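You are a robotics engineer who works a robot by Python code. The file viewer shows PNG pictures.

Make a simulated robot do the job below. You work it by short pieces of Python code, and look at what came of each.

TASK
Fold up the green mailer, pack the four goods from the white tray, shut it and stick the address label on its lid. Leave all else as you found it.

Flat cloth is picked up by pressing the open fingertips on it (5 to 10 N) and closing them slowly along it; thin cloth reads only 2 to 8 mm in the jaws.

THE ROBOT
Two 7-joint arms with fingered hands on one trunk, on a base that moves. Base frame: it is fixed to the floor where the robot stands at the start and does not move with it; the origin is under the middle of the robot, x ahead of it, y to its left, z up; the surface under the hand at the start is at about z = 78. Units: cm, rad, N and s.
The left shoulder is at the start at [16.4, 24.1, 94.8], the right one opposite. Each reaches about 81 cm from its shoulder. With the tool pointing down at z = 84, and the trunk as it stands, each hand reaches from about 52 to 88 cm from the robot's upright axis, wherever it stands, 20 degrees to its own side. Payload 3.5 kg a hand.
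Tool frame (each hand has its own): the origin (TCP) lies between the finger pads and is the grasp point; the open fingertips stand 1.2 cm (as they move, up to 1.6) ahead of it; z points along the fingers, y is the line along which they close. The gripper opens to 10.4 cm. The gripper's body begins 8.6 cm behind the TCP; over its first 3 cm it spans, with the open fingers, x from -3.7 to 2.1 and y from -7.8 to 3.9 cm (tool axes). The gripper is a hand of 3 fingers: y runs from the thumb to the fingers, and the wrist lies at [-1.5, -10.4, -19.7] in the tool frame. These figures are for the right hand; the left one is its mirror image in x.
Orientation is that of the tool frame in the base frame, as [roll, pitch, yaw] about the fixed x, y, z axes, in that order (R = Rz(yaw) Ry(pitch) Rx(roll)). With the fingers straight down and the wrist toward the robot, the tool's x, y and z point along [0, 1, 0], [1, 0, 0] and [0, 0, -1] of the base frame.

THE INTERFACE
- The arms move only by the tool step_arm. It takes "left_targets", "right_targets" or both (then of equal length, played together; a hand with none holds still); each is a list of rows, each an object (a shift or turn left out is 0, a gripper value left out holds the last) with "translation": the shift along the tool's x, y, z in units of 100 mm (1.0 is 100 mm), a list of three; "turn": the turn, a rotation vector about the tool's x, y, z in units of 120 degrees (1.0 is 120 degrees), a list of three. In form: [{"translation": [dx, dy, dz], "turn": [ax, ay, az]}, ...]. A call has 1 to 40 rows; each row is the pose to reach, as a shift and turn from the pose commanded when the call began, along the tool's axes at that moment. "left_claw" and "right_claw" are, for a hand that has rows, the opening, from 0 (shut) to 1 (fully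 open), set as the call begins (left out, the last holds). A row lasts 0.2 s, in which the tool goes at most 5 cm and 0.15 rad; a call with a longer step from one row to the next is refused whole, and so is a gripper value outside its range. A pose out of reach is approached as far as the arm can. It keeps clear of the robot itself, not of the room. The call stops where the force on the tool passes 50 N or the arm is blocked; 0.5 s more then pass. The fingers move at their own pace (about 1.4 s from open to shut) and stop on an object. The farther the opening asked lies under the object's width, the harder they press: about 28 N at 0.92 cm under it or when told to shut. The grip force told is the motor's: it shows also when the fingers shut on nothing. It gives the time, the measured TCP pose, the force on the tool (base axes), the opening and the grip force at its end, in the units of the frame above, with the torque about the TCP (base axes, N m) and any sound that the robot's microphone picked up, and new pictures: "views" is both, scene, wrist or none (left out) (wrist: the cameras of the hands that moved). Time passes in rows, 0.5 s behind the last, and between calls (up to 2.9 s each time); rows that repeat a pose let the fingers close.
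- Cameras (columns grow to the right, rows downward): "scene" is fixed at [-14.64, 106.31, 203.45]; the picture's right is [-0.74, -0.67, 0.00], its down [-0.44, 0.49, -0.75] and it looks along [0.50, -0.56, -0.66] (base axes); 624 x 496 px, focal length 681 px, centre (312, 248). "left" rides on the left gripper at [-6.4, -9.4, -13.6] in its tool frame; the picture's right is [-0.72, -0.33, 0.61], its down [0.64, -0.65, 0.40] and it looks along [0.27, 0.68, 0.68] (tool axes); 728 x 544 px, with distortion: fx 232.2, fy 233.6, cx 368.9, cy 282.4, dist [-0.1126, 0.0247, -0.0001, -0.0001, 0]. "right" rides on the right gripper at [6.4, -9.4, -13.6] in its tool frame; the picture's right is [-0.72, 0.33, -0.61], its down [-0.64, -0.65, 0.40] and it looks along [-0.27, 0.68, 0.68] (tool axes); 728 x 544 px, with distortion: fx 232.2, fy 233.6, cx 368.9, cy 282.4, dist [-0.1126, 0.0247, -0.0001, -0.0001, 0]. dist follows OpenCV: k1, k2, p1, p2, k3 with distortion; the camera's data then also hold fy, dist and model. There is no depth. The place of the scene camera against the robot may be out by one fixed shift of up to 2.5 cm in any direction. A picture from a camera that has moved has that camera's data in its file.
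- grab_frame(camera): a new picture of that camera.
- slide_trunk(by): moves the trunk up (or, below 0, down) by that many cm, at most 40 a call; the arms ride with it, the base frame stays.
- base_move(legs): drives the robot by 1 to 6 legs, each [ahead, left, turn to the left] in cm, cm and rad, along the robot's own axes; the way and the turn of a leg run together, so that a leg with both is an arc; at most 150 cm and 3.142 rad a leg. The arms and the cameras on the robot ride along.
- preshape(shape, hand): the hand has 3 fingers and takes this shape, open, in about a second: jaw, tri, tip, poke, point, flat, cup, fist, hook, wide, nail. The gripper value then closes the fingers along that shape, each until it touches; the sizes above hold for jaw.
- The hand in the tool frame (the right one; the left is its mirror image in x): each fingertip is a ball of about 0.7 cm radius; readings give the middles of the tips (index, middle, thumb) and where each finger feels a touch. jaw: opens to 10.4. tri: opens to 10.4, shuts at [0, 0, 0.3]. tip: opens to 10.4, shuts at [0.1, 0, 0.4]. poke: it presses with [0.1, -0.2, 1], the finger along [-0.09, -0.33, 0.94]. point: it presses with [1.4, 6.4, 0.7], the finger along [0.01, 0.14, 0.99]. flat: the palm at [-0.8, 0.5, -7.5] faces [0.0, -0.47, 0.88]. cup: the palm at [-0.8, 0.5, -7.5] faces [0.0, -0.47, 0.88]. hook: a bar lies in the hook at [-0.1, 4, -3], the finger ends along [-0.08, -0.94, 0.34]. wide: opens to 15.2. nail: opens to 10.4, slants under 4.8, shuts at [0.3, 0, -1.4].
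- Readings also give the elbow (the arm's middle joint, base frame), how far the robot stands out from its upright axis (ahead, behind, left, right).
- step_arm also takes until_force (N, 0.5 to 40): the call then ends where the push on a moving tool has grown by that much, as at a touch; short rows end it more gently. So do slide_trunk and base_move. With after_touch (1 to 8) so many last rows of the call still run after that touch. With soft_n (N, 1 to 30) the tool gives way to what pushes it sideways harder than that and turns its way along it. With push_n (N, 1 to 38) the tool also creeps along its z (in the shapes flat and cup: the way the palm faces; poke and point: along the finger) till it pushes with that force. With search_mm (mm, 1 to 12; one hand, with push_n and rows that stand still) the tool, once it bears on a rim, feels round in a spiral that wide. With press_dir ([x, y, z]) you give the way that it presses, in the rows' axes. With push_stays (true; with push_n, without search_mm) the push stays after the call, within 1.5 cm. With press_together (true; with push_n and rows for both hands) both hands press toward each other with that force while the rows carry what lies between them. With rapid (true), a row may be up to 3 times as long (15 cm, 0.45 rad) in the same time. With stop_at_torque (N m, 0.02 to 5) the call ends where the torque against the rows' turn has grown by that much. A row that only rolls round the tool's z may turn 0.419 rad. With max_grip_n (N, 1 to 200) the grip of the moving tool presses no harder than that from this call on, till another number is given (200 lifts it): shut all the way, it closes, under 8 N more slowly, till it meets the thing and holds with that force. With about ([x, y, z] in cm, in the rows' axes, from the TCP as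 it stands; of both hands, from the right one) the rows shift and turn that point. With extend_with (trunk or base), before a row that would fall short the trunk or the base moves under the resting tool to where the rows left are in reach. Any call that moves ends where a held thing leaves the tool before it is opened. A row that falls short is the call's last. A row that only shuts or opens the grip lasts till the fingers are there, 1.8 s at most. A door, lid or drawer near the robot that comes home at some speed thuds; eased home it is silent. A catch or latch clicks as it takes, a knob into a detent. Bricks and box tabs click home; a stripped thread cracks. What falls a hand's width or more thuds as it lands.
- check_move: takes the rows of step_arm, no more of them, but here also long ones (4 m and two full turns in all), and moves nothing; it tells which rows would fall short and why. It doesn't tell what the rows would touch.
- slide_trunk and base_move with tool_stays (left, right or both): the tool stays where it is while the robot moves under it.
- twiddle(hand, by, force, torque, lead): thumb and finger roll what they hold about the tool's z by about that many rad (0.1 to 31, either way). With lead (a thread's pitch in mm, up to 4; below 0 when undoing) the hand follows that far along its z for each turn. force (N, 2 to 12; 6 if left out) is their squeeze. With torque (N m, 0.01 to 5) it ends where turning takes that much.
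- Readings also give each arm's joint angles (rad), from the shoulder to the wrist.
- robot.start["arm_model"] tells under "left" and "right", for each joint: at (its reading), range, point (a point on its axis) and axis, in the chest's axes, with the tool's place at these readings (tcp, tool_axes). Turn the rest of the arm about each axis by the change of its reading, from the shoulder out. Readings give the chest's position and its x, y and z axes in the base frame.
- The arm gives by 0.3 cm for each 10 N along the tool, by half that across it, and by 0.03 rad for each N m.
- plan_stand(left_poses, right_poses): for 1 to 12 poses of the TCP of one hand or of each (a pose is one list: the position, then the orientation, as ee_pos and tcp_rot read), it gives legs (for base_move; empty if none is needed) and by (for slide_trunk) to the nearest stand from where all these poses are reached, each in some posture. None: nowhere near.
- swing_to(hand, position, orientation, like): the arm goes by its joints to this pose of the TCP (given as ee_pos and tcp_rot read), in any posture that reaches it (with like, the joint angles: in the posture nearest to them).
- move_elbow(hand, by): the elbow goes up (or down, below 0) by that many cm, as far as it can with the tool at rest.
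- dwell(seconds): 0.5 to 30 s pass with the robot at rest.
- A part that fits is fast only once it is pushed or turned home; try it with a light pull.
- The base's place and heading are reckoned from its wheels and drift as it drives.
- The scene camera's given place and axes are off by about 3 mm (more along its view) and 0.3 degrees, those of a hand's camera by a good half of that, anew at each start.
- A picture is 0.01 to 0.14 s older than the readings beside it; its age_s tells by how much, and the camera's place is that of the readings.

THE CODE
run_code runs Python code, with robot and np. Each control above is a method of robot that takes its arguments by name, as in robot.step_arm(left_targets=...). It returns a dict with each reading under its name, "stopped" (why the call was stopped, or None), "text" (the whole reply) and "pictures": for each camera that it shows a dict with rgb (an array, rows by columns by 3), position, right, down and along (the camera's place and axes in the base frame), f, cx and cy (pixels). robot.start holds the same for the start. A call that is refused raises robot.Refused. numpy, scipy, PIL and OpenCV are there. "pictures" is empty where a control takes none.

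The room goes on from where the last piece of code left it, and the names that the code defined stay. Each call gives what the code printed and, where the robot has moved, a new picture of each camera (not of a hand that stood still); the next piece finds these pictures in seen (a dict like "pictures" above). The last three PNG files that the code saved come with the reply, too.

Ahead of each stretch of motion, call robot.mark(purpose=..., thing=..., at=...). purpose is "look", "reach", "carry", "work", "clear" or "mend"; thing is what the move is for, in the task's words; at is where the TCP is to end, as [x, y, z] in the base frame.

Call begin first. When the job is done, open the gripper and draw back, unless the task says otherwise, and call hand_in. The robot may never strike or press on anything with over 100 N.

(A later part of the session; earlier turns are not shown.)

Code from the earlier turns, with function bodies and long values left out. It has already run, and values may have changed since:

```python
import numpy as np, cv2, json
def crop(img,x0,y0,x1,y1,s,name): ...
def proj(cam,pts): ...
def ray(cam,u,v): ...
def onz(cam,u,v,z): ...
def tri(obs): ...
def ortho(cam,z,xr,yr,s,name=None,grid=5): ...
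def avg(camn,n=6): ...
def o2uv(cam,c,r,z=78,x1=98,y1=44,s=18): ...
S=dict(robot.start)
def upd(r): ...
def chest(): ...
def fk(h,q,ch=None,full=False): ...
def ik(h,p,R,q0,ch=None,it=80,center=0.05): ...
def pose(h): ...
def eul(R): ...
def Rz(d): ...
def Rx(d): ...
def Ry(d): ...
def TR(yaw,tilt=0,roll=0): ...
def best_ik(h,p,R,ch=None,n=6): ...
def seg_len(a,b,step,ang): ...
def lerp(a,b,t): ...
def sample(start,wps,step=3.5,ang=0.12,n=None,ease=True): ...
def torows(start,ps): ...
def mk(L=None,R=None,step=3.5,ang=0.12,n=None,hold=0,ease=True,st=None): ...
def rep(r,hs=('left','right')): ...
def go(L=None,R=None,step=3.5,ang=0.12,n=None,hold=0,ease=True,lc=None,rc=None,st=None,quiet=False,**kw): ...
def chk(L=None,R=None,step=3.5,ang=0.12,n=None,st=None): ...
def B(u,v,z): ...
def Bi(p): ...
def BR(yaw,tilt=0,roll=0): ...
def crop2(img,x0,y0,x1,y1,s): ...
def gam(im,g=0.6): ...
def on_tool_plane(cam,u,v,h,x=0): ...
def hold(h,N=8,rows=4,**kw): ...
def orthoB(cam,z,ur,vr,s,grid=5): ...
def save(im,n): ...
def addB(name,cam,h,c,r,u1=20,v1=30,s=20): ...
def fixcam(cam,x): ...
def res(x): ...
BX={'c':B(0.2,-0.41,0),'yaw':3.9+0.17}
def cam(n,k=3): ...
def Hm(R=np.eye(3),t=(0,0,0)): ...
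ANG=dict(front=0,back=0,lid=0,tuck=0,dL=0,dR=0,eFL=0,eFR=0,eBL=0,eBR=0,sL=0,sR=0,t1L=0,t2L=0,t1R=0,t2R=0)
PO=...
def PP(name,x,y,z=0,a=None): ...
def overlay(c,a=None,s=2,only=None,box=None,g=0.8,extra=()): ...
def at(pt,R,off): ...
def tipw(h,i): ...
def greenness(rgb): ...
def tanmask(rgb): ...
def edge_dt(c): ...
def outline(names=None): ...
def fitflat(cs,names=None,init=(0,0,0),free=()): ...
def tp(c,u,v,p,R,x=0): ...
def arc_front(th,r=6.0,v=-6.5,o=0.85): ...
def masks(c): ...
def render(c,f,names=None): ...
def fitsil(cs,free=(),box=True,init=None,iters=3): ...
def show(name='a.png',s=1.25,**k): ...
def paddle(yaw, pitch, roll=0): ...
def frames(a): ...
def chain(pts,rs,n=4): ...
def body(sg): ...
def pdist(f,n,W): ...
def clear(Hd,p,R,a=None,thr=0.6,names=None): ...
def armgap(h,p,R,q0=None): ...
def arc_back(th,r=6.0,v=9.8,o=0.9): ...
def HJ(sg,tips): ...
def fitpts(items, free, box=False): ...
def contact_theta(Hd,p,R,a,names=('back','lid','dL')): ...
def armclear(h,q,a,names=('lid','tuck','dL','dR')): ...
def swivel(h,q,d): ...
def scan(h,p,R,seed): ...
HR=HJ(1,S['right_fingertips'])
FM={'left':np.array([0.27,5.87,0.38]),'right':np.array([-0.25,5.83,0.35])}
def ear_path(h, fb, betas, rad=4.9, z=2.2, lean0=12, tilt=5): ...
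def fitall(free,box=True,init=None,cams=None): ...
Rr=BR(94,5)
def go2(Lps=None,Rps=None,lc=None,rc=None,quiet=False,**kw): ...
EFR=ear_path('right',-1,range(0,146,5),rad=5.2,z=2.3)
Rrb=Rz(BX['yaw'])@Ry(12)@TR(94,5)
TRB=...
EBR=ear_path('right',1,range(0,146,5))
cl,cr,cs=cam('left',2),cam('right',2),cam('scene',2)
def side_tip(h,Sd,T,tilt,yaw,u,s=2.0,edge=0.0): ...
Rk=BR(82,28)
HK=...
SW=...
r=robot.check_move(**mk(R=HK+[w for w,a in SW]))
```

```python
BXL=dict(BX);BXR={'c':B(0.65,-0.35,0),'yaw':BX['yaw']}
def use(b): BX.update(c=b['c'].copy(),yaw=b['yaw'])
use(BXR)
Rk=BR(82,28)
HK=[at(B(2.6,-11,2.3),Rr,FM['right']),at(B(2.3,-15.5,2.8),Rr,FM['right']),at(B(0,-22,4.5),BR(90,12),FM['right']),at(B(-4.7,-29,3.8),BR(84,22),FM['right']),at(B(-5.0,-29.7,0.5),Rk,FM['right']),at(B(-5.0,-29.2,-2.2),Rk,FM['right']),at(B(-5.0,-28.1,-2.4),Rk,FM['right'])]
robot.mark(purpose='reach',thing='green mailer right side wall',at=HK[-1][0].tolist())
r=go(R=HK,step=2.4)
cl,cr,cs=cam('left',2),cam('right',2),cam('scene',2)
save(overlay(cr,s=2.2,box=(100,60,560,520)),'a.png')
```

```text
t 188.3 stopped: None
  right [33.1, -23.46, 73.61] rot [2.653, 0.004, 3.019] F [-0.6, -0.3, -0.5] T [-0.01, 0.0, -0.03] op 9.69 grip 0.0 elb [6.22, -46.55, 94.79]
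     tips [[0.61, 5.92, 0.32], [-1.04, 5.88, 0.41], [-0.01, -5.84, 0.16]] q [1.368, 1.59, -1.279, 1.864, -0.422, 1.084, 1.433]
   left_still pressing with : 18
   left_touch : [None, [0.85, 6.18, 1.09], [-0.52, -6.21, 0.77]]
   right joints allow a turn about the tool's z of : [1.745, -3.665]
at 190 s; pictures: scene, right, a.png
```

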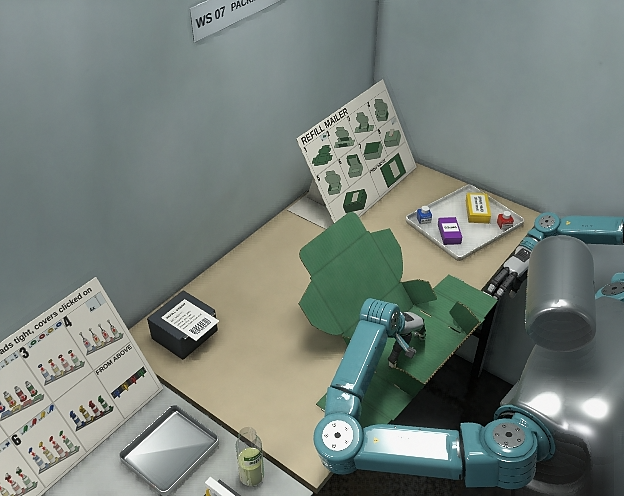

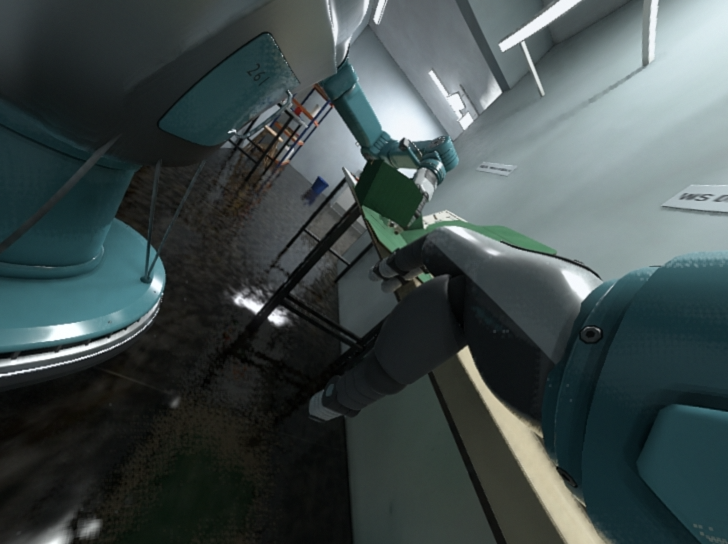

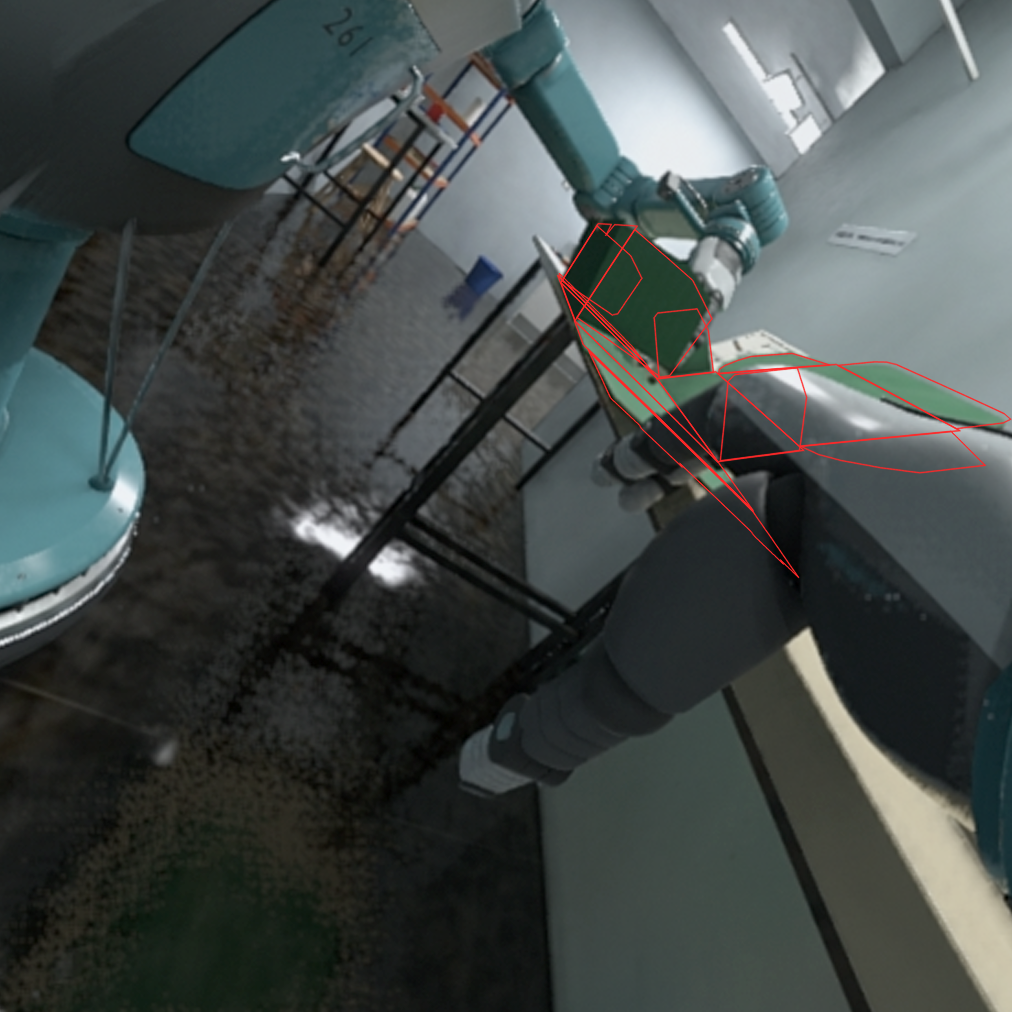

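```python
SW=[side_tip('right',Sd,min(10,Sd*0.8),28 if Sd<50 else 28-(Sd-50)*0.7,82+min(10,Sd/5),-5.0+5.0*np.clip((Sd-15)/45,0,1),edge=0.45 if Sd<30 else 0.1) for Sd in range(0,71,5)]
robot.mark(purpose='work',thing='green mailer right side wall',at=SW[-1][0][0].tolist())
r=go(R=[w for w,a in SW],step=1.0,until_force=8)
cl,cr,cs=cam('left',2),cam('right',2),cam('scene',2)
ANG.update(SW[-1][1]);save(overlay(cr,s=1.25,box=(0,0,620,544)),'b.png');use(BXL);save(np.hstack([overlay(cl,s=1.5,box=(150,0,620,400)),overlay(cs,s=3,box=(280,220,530,420))]),'a.png');use(BXR)
```

```text
t 200.1 stopped: None
  right [38.94, -11.94, 89.71] rot [2.891, -0.002, -3.092] F [0.7, -1.7, 0.6] T [0.04, 0.0, -0.04] op 9.73 grip 0.0 elb [20.54, -41.8, 95.77]
     tips [[0.61, 5.92, 0.32], [-1.04, 5.88, 0.41], [-0.01, -5.84, 0.16]] q [1.899, 1.086, -1.122, 1.819, -0.836, 1.344, 2.307]
   left_still pressing with : 18
   left_touch : [None, [0.79, 6.14, 1.11], [-0.36, -6.14, 0.9]]
   right_touch : [None, [-1.07, 7.32, -1.19], None]
   right joints allow a turn about the tool's z of : [0.524, -5.411]
at 202 s; pictures: scene, right, b.png, a.png
```

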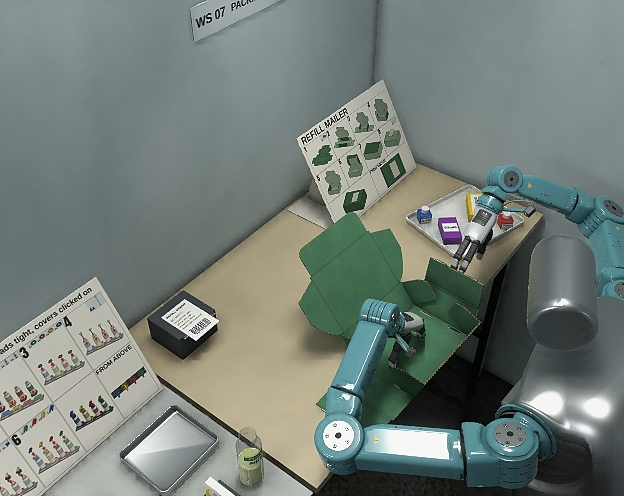

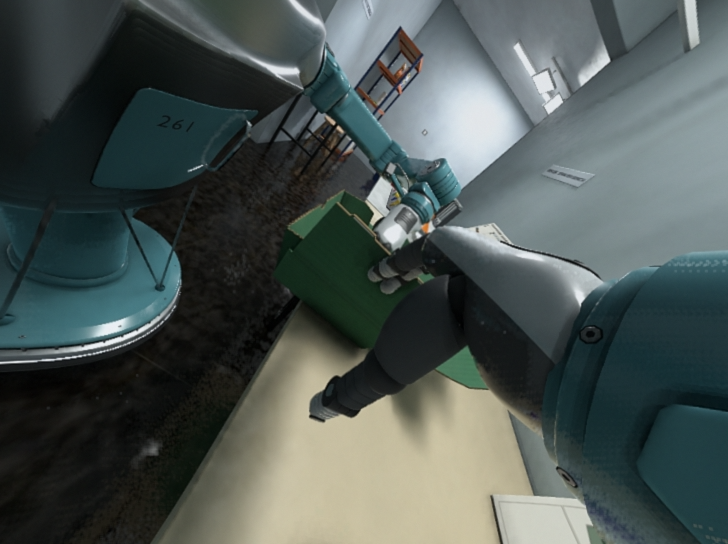

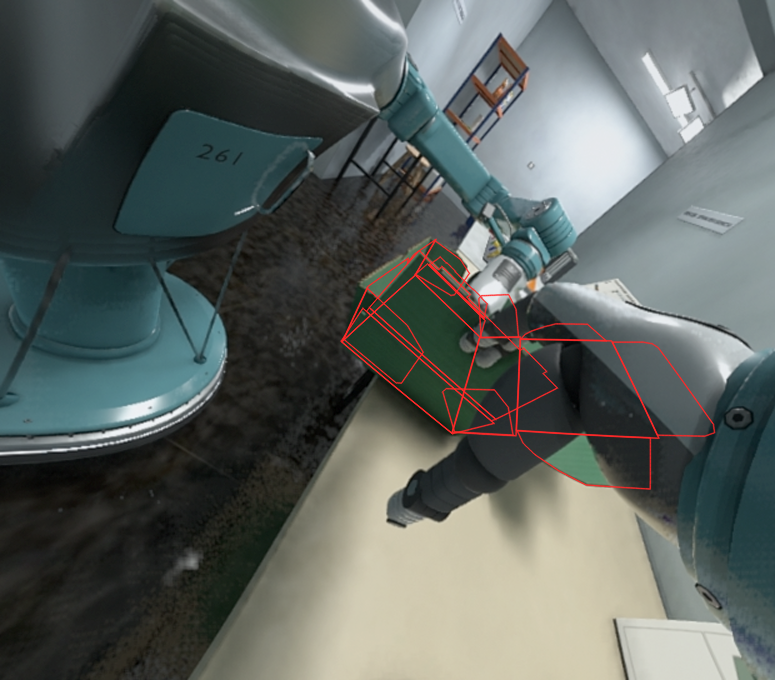

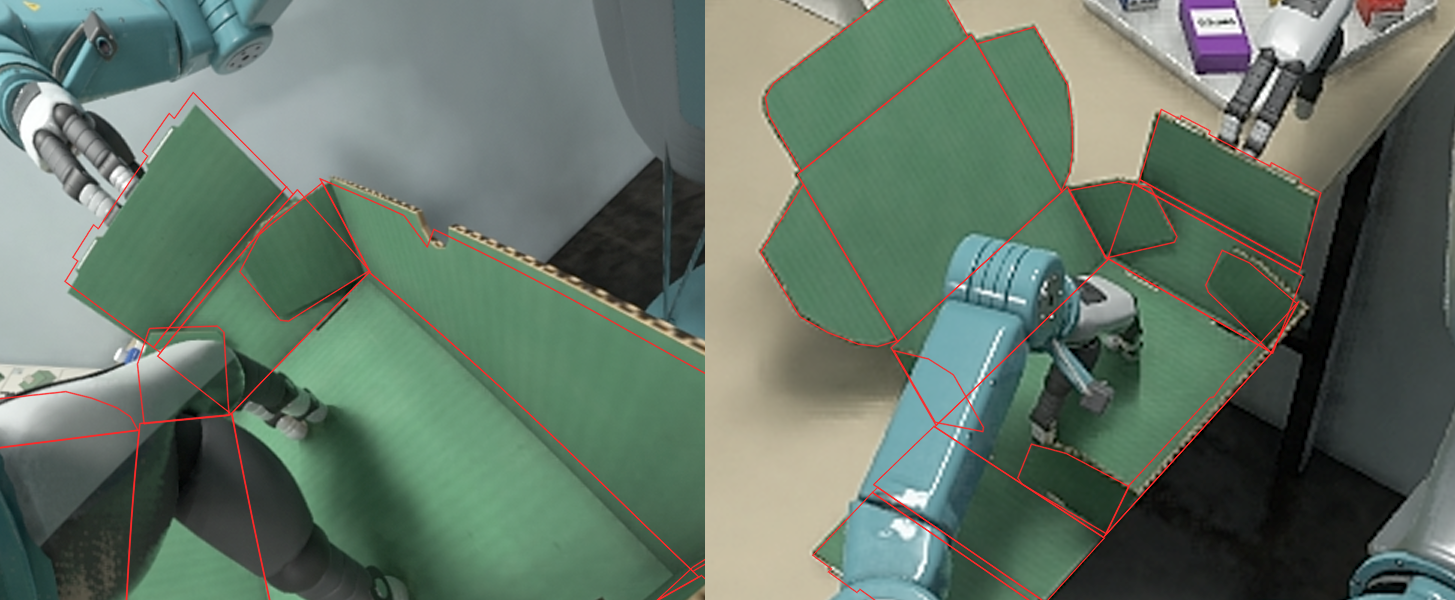

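```python
use(BXR)
RB=[side_tip('right',Sd,8,14+(70-Sd)*0.5,92,0,edge=0.1)[0] for Sd in(64,58,52,46)]
use(BXL)
def ear_pinch(th,al,x=4.3,y=4.3,lean=None):
    f=frames({**ANG,'back':th,'eBL':al});P_=(f['eBL']@np.array([x,-y,0,1]))[:3]
    n=f['eBL'][:3,2];lean=17-(th-50) if lean is None else lean
    zt=Rz(BX['yaw'])@Ry(lean)@np.array([0,0,-1.]);zt=zt-n*(zt@n);zt/=np.linalg.norm(zt)
    Rm=np.array([np.cross(n,zt),n,zt]).T
    return P_,Rm
g0=ear_pinch(50,80);pre=(g0[0]-g0[1][:,2]*4.0,g0[1])
p,R=pose('left')
LW=[(p+[0,0,5],R),(B(3.5,6.5,11.5),lerp((p,R),g0,0.45)[1]),pre]
H5=HJ(-1,[[-0.6,3.0,0.36],[1.1,3.0,0.4],[0,-3.1,0.3]])
for p_,R_ in sample(pose('left'),LW+[g0],n=10): print(Bi(p_),clear(H5,p_,R_))
UP=[ear_pinch(th,80+(th-50)/37*8) for th in range(50,88,3)]
print(Bi(g0[0]),Bi(UP[-1][0]),clear(H5,*UP[-1],{'back':86,'eBL':88}))
r=robot.check_move(**mk(L=LW+[g0]+UP));print(r['text'][:300])
robot.mark(purpose='reach',thing='green mailer back-left ear',at=g0[0].tolist())
if r['text'].startswith('every'):
    r=go(R=RB,step=1.5,quiet=True)
    r=go(L=LW[:1],n=2,ease=False,quiet=True)
    r=go(L=LW[1:],step=2.5,lc=0.48)
    cl,cr,cs=cam('left',2),cam('right',2),cam('scene',2)
    fitall(('back','sR','eBL'),cams=[cl,cs],init={'sR':46,'t1R':4,'t2R':4});show()
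```

```text
[1.06 2.16 2.38] {}
[1.06 2.16 5.11] {}
[1.67 3.24 7.37] {}
[2.57 4.84 9.4 ] {}
[ 3.47  6.44 11.42] {}
[ 5.15  8.47 10.93] {}
[ 6.87 10.51 10.34] {'thumb/eBL': 0.5}
[ 8.58 12.56  9.75] {}
[ 7.85 12.46  7.23] {}
[ 7.44 12.37  5.93] {}
[ 7.44 12.37  5.93] [ 3.93 11.79  4.5 ] {}
every row is in reach
left fingertips at the last pose, as now bent (base frame): [[41.0, 16.7, 81.4], [42.6, 16.6, 81.8], [41.7, 28.0, 82.0]]
t 209.1 stopped: None
  left [46.48, 23.19, 88.13] rot [3.029, 0.297, -0.15] F [0.4, -0.2, 0.6] T [-0.01, -0.01, 0.02] op 4.87 grip 0.0 elb [31.23, 45.21, 95.09]
     tips [[-0.58, 3.18, 0.41], [1.0, 3.21, 0.35], [0.0, -3.32, 0.27]] q [1.899, 0.557, -1.054, 1.157, 2.131, -1.787, -0.799]
   left joints allow a turn about the tool's z of : [0.349, -3.491]
box [37.85 10.85 78.35] 0.1 {'back': np.float64(48.8), 'sR': np.float64(46.2), 'eBL': np.float64(79.0)}
at 211 s; pictures: scene, right, left, a.png
```

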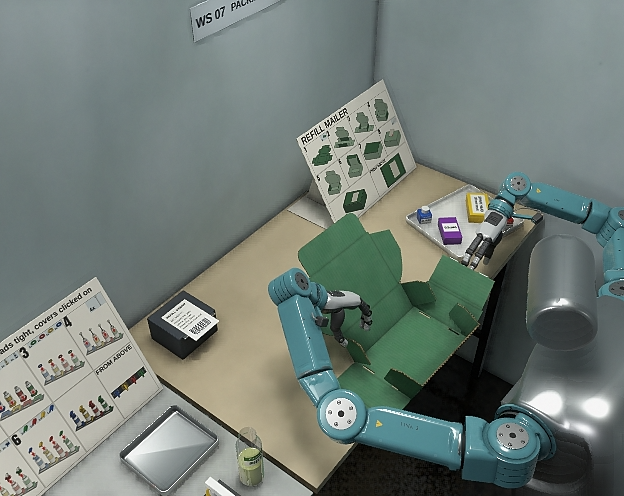

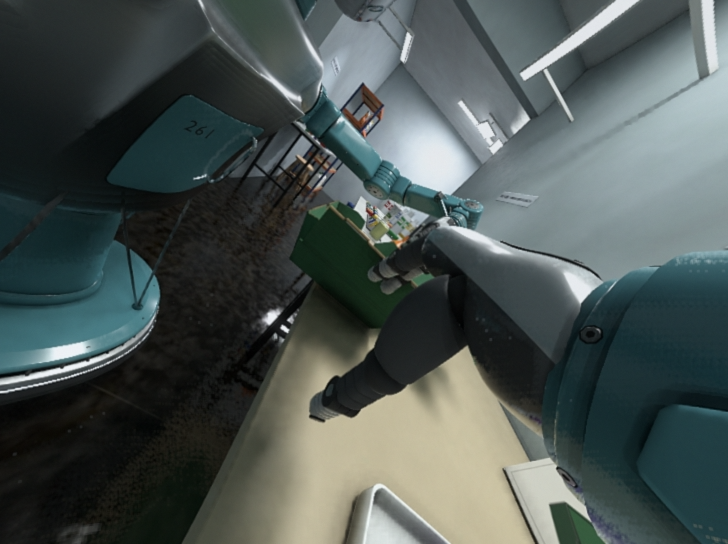

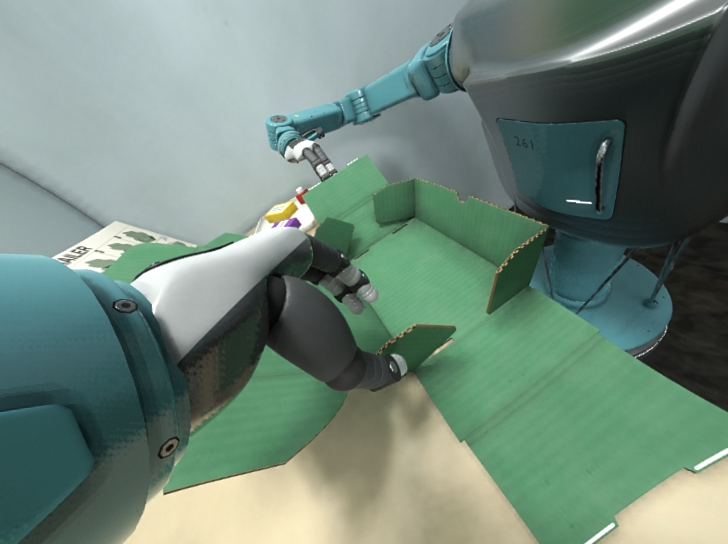

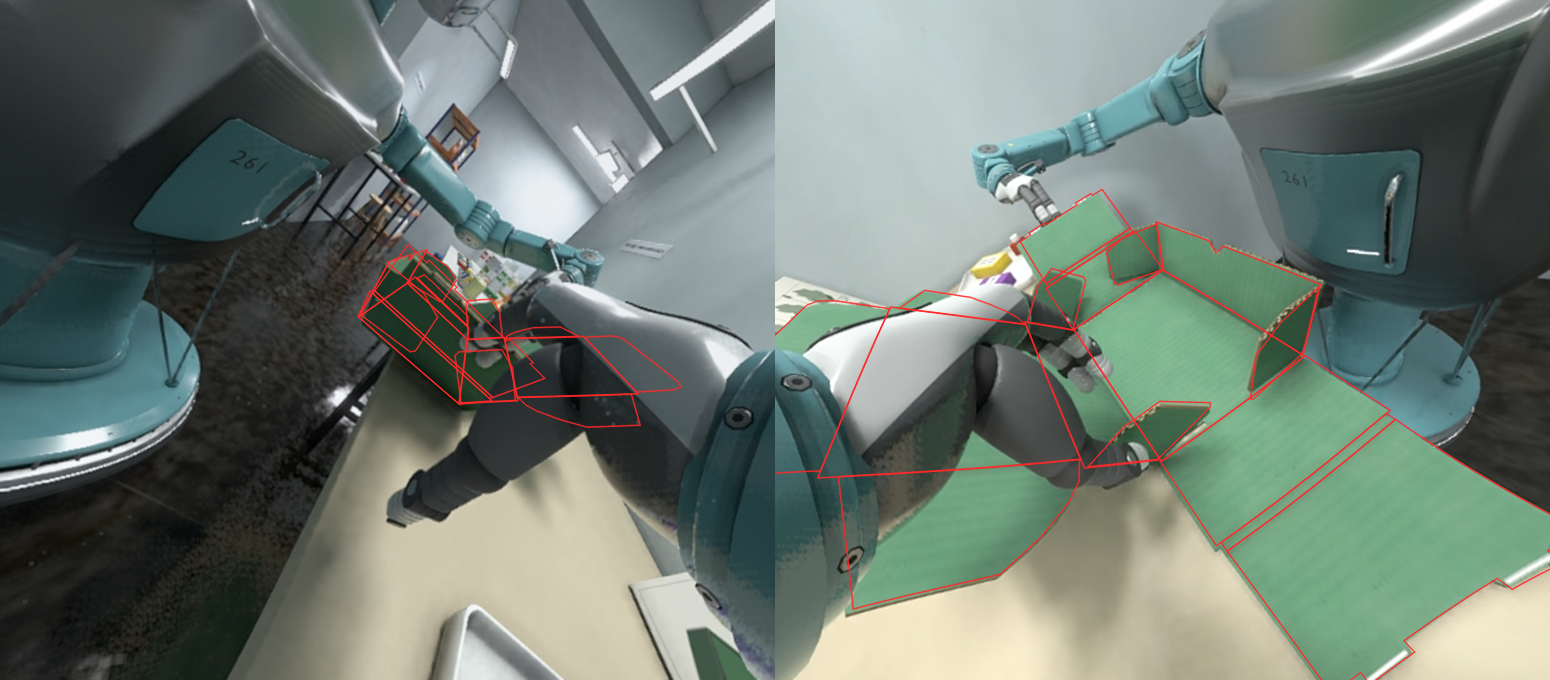

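```python
import inspect
cl,cr,cs=cam('left'),cam('right'),cam('scene')
show('a.png',s=1.3)
save(overlay(cs,s=3,box=(180,120,520,400),only=[]),'b.png')
print(PO)
print(FM)
print(S['text'])
```

```text
{'base': [(-7.92, -11.87), (7.92, -11.87), (7.92, 11.87), (-7.92, 11.87)], 'front': [(0, -11.7), (7.25, -11.7), (7.25, -1.05), (6.2, 0), (7.25, 1.05), (7.25, 11.7), (0, 11.7)], 'back': [(0, -11.7), (7.33, -11.7), (7.33, 11.7), (0, 11.7)], 'lid': [(0, -10.9), (15.4, -10.9), (15.4, 10.9), (0, 10.9)], 'tuck': [(0, -10.45), (5, -10.45), (6.3, -9.9), (6.8, -8.6), (6.8, 8.6), (6.3, 9.9), (5, 10.45), (0, 10.45)], 'dL': array([[  0. ,  -0.1],
       [  1.8,  -0.8],
       [  3.2,  -2. ],
       [  5. ,  -4.3],
       [  6.4,  -6.7],
       [  6.4, -12.5],
       [  0. , -14.5]]), 'dR': array([[ 0. ,  0.1],
       [ 1.8,  0.8],
       [ 3.2,  2. ],
       [ 5. ,  4.3],
       [ 6.4,  6.7],
       [ 6.4, 12.5],
       [ 0. , 14.5]]), 'eBL': array([[ 0.  , -0.25],
       [ 7.1 , -0.25],
       [ 7.58, -0.7 ],
       [ 7.58, -5.45],
       [ 5.  , -6.65],
       [ 0.  , -7.  ]]), 'eBR': array([[0.  , 0.25],
       [7.1 , 0.25],
       [7.58, 0.7 ],
       [7.58, 5.45],
       [5.  , 6.65],
       [0.  , 7.  ]]), 'eFL': array([[0.  , 0.25],
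       [7.1 , 0.25],
       [7.58, 0.7 ],
       [7.58, 5.45],
       [5.  , 6.65],
       [0.  , 7.  ]]), 'eFR': array([[ 0.  , -0.25],
       [ 7.1 , -0.25],
       [ 7.58, -0.7 ],
       [ 7.58, -5.45],
       [ 5.  , -6.65],
       [ 0.  , -7.  ]]), 'sL': [(0, -8), (7.4, -8), (7.4, 8), (0, 8)], 't1L': [(0, -7.6), (0.63, -7.6), (0.63, 7.6), (0, 7.6)], 't2L': [(0, -7.6), (7.25, -7.3), (7.25, -5.5), (7.6, -5.5), (7.6, -2.8), (7.25, -2.8), (7.25, 2.8), (7.6, 2.8), (7.6, 5.5), (7.25, 5.5), (7.25, 7.3), (0, 7.6)], 'sR': [(0, -8), (7.4, -8), (7.4, 8), (0, 8)], 't1R': [(0, -7.6), (0.63, -7.6), (0.63, 7.6), (0, 7.6)], 't2R': [(0, -7.6), (7.25, -7.3), (7.25, -5.5), (7.6, -5.5), (7.6, -2.8), (7.25, -2.8), (7.25, 2.8), (7.6, 2.8), (7.6, 5.5), (7.25, 5.5), (7.25, 7.3), (0, 7.6)]}
{'left': array([0.27, 5.87, 0.38]), 'right': array([-0.25,  5.83,  0.35])}
t: 0.0
left_ee_pos: [41.29, 35.64, 106.02]
left_tcp_rot: [3.141, 0.0, 1.571]
left_wrist_force: [-1.3, -0.4, 1.0]
left_ft_torque: [0.01, -0.02, 0.02]
left_opening: 10.36
left_grasp_force: 0.0
left_shape: jaw
left_fingertips: [[-0.58, 5.8, 0.32], [1.07, 5.95, 0.4], [0.02, -5.91, 0.17]]
left_joint angles: [2.897, 1.297, -1.306, 1.984, 1.868, -2.011, 0.766]
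left_elbow: [22.62, 52.33, 103.75]
right_ee_pos: [47.26, 2.37, 98.89]
right_tcp_rot: [3.141, -0.001, 1.571]
right_wrist_force: [0.0, -0.8, 0.2]
right_ft_torque: [0.01, -0.01, -0.02]
right_opening: 10.38
right_grasp_force: 0.1
right_shape: jaw
right_fingertips: [[0.56, 5.77, 0.33], [-1.17, 5.83, 0.4], [0.06, -5.91, 0.23]]
right_joint angles: [2.44, 0.106, -1.145, 1.826, -1.669, 2.007, -1.485]
right_elbow: [43.12, -24.58, 108.86]
trunk travel left (down, up): [-5.0, 70.4]
robot x, y, heading: [-0.03, 0.09, 0.001]
stands out: [54.8, 24.0, 59.1, 31.2]
chest position: [14.61, 0.03, 95.45]
chest axes: [[0.9141, 0.0, -0.4054], [0.0, 1.0, 0.0], [0.4054, 0.0, 0.9141]]
at 216 s; pictures: a.png, b.png
```

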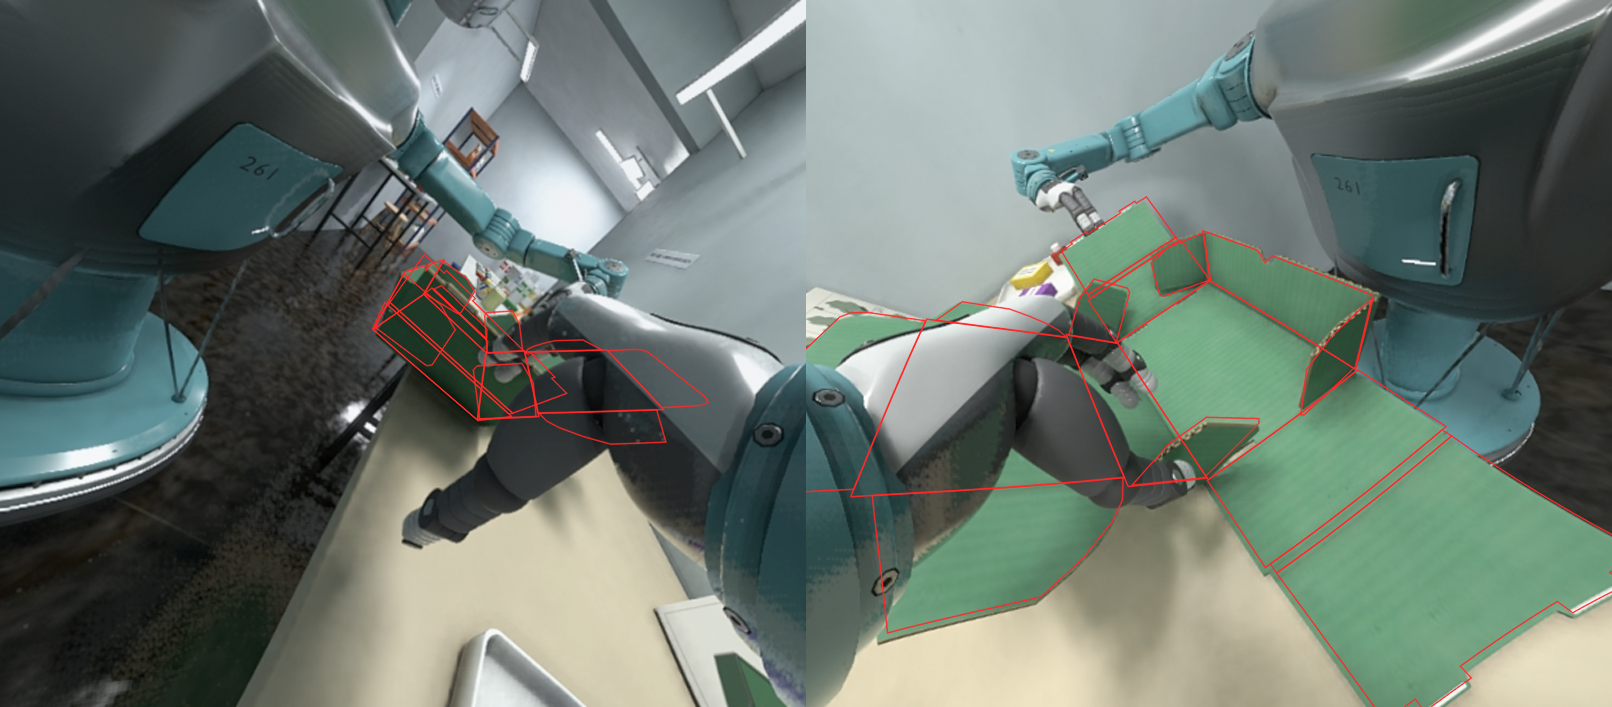

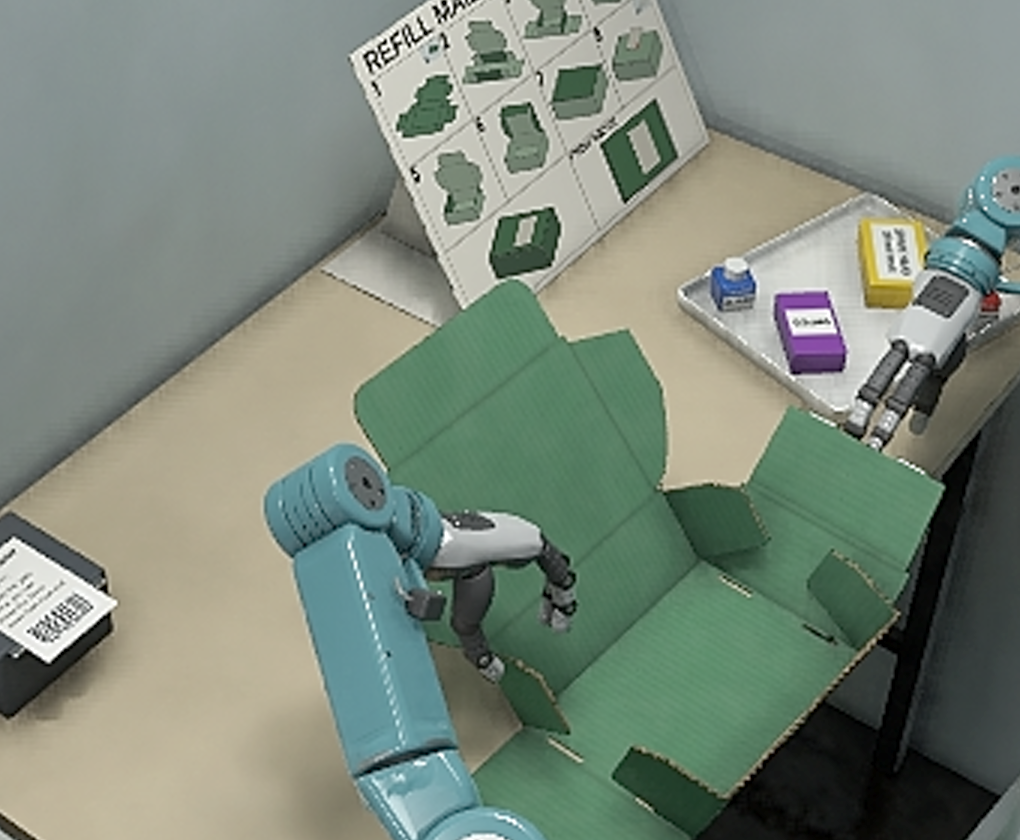

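```python
BXL=dict(c=BX['c'].copy(),yaw=BX['yaw'])
BXR=dict(c=BX['c']+Rz(BX['yaw'])@np.array([0.65,-0.35,0]),yaw=BX['yaw'])
print(pose('left')[0], eul(pose('left')[1]), S['left_fingertips'], S['left_opening'])
g0=ear_pinch(49,79);print(g0[0],eul(g0[1]))
Hh=HJ(-1,S['left_fingertips'])
for w in (0,0.33,0.66,1):
    p,R=lerp(pose('left'),g0,w);print(w,clear(Hh,p,R,thr=1.2))
UP=[ear_pinch(th,79+(th-49)/38*9) for th in list(range(52,86,3))+[86.5]]
for th,(p,R) in zip(list(range(52,86,3))+[86.5],UP): print(th,p.round(2),np.round(eul(R),2))
```

```text
[46.48 23.19 88.13] [3.029, 0.29699999999999993, -0.1499999999999999] [[-0.58, 3.18, 0.41], [1.0, 3.21, 0.35], [0.0, -3.32, 0.27]] 4.87
[45.38 23.3  84.27] [3.009802386635018, 0.3090838849202071, -0.18421699988673867]
0 {}
0.33 {}
0.66 {}
1 {}
52 [45.06 23.25 84.25] [ 3.03  0.26 -0.17]
55 [44.74 23.2  84.21] [ 3.04  0.21 -0.16]
58 [44.42 23.14 84.16] [ 3.06  0.16 -0.14]
61 [44.11 23.09 84.08] [ 3.07  0.1  -0.13]
64 [43.8  23.04 83.99] [ 3.08  0.05 -0.12]
67 [43.5  22.98 83.89] [ 3.1   0.   -0.11]
70 [43.2  22.93 83.76] [ 3.11 -0.05 -0.1 ]
73 [42.91 22.88 83.62] [ 3.11 -0.1  -0.08]
76 [42.63 22.82 83.47] [ 3.12 -0.16 -0.07]
79 [42.36 22.77 83.3 ] [ 3.13 -0.21 -0.06]
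82 [42.1  22.72 83.12] [ 3.13 -0.26 -0.05]
85 [41.84 22.66 82.92] [ 3.14 -0.31 -0.04]
86.5 [41.72 22.64 82.81] [ 3.14 -0.34 -0.03]
at 216 s; pictures: none, as the robot has not moved
```

```python
robot.mark(purpose='reach',thing='back-left ear of the green mailer',at=list(map(float,g0[0])))
r=go(L=[g0],lc=0.25,step=2.0)
r=go2(Lps=[pose('left')]*1,lc=0.0)
cl=cam('left');cs=cam('scene');cr=cam('right');show()
```

```text
t 217.0 stopped: None
  left [45.15, 23.52, 84.19] rot [3.007, 0.309, -0.178] F [0.5, 0.2, -0.2] T [-0.03, 0.02, -0.03] op 2.56 grip 0.1 elb [30.59, 47.18, 92.43]
     tips [[-0.58, 1.59, 0.35], [1.11, 1.76, 0.3], [-0.13, -1.68, 0.17]] q [1.824, 0.621, -1.08, 1.262, 2.15, -1.724, -0.834]
   left joints allow a turn about the tool's z of : [0.524, -3.665]
t 219.3 stopped: None
  left [45.15, 23.52, 84.17] rot [3.007, 0.309, -0.178] F [0.2, -0.5, -0.1] T [-0.02, 0.02, 0.01] op 0.04 grip 28.1 elb [30.59, 47.18, 92.43]
     tips [[-0.58, 0.36, 0.34], [0.56, 0.44, 0.39], [-0.07, -0.68, 0.19]] q [1.824, 0.621, -1.08, 1.262, 2.152, -1.724, -0.834]
   left_mean force : [0.0, 0.21, 0.28]
   left_touch : [[-0.6, 0.1, 0.28], [0.56, 0.0, 0.28], [-0.08, -0.3, 0.3]]
   right_mean force : [-0.09, -0.19, -0.06]
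   left joints allow a turn about the tool's z of : [0.524, -3.665]
at 222 s; pictures: scene, left, a.png
```

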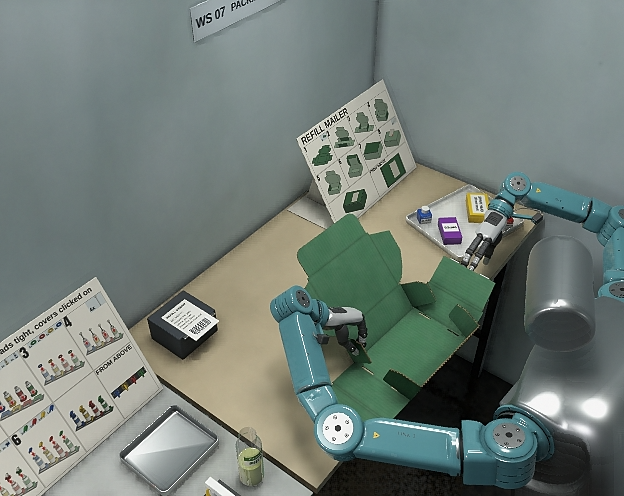

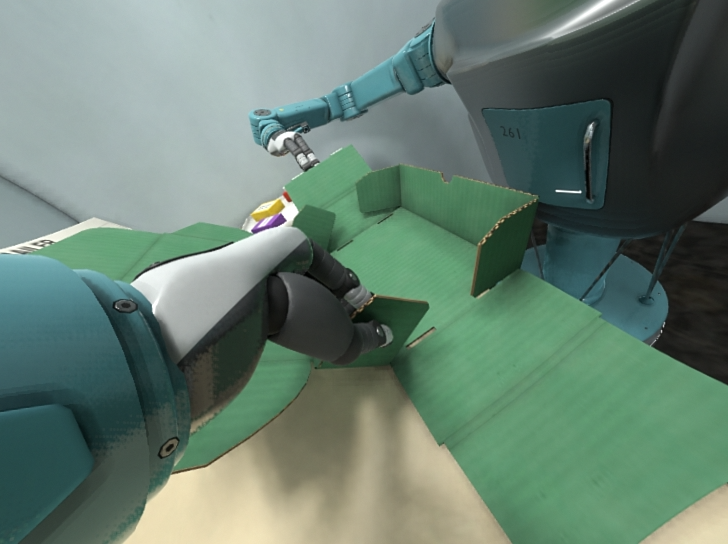

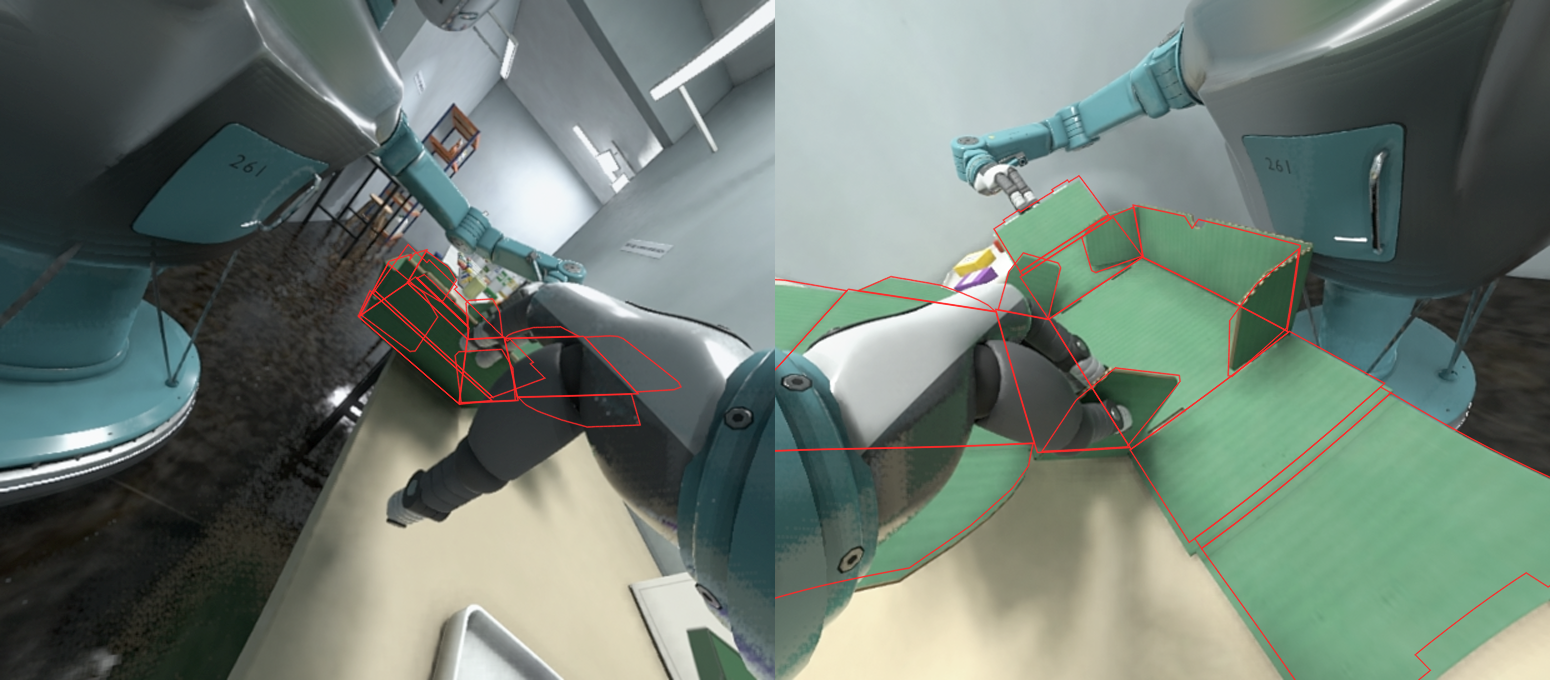

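```python
def ride(h,panel,a0,alist):
    p,R=pose(h);T0=frames({**ANG,**a0})[panel];rel=np.linalg.inv(T0)@Hm(R,p)
    out=[]
    for a in alist:
        T=frames({**ANG,**a})[panel]@rel;out.append((T[:3,3],T[:3,:3]))
    return out
ths=list(range(52,86,3))+[86.5]
UP=ride('left','eBL',{'back':49,'eBL':79},[{'back':th,'eBL':79+(th-49)/38*7} for th in ths])
robot.mark(purpose='work',thing='back wall of the green mailer',at=list(map(float,UP[-1][0])))
r=go2(Lps=UP)
cl=cam('left');cs=cam('scene');cr=cam('right');ANG.update(back=86.5,eBL=86);show()
```

```text
t 225.5 stopped: None
  left [41.83, 22.83, 82.59] rot [3.132, -0.331, -0.068] F [1.0, 0.7, -0.3] T [-0.02, 0.05, 0.02] op 0.04 grip 27.7 elb [23.07, 55.72, 92.27]
     tips [[-0.58, 0.36, 0.34], [0.94, 0.39, 0.39], [-0.09, -0.74, 0.27]] q [1.738, 1.0, -1.051, 2.107, 1.726, -1.19, -0.668]
   left_touch : [[-0.63, 0.07, 0.46], [0.91, -0.08, 0.41], [0.05, -0.31, 0.3]]
   left joints allow a turn about the tool's z of : [2.967, -1.047]
at 229 s; pictures: scene, left, a.png
```

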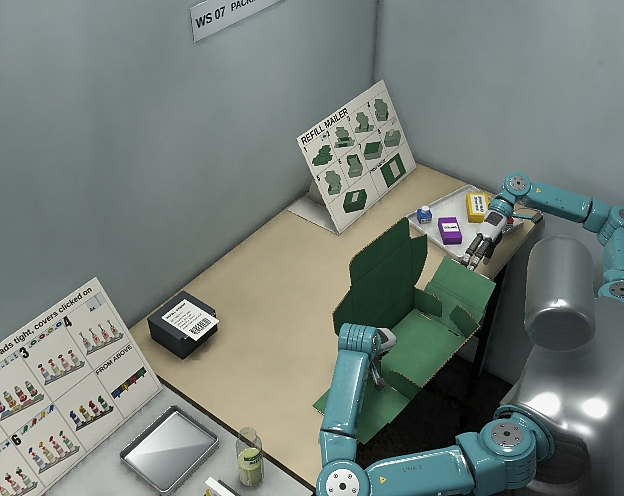

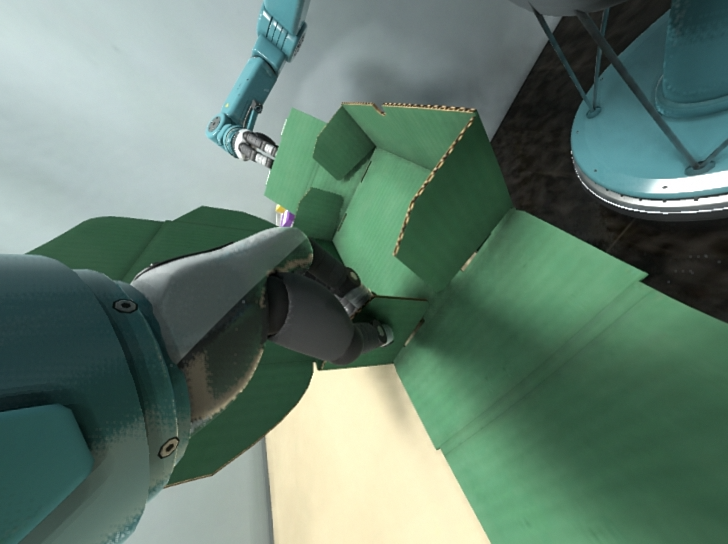

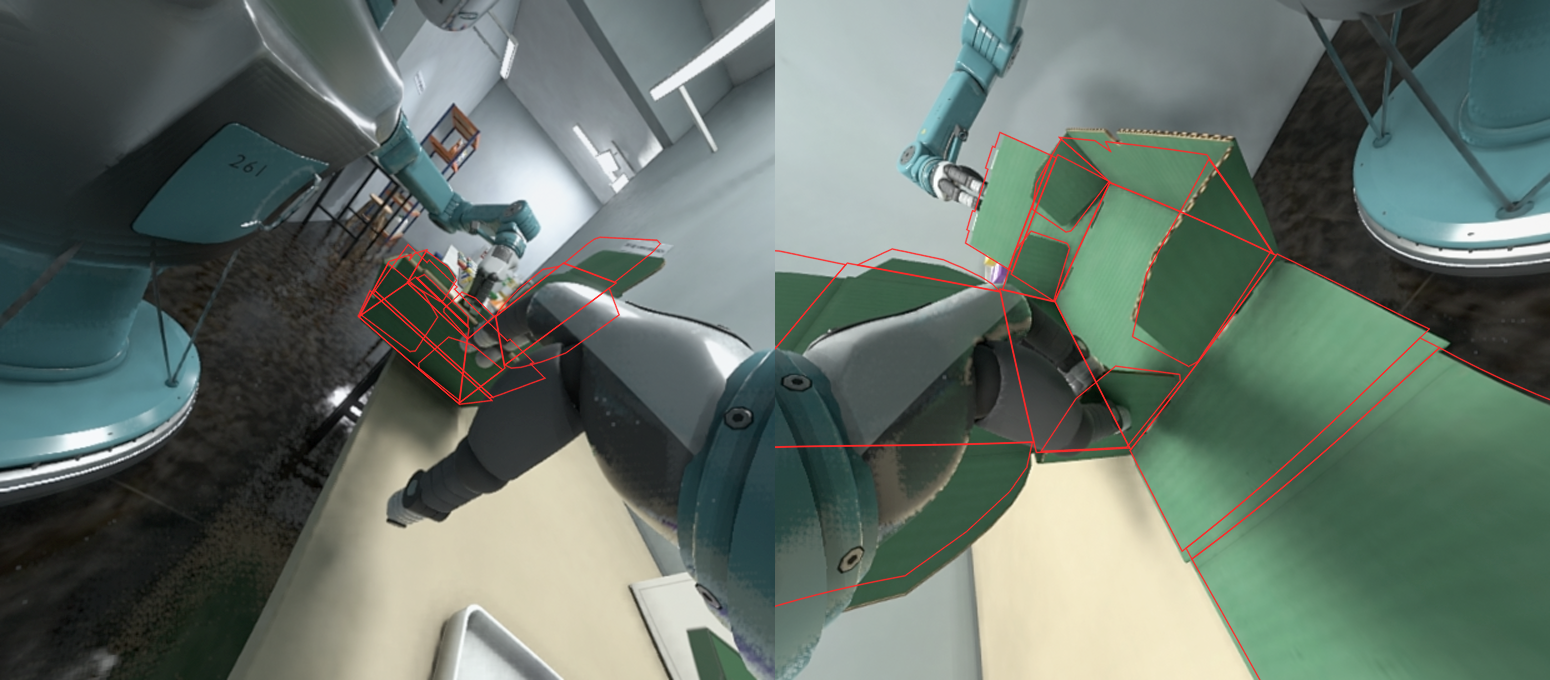

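```python
fitall(['front','back','lid','tuck','sR','eFL','eFR','eBR','eBL'],cams=[cl,cs])
print(BX,ANG)
save(np.hstack([overlay(cl,s=2,box=(200,60,660,544)),overlay(cs,s=4,box=(290,200,520,442))]),'a.png')
```

```text
box [37.75 11.25 78.35] -0.3 {'front': np.float64(75.5), 'back': np.float64(81.0), 'lid': np.float64(3.2), 'tuck': np.float64(-3.2), 'sR': np.float64(43.2), 'eFL': np.float64(80.0), 'eFR': np.float64(80.0), 'eBR': np.float64(89.0), 'eBL': np.float64(86.0)}
{'c': array([37.75, 11.25, 78.35]), 'yaw': np.float64(-0.3000000000000004)} {'front': np.float64(75.5), 'back': np.float64(81.0), 'lid': np.float64(3.25), 'tuck': np.float64(-3.249999999999999), 'dL': 0, 'dR': 0, 'eFL': np.float64(80.0), 'eFR': np.float64(80.0), 'eBL': np.float64(86.0), 'eBR': np.float64(89.0), 'sL': 0, 'sR': np.float64(43.25), 't1L': 0, 't2L': 0, 't1R': 4, 't2R': 4, 'tip': 0}
at 229 s; pictures: a.png
```

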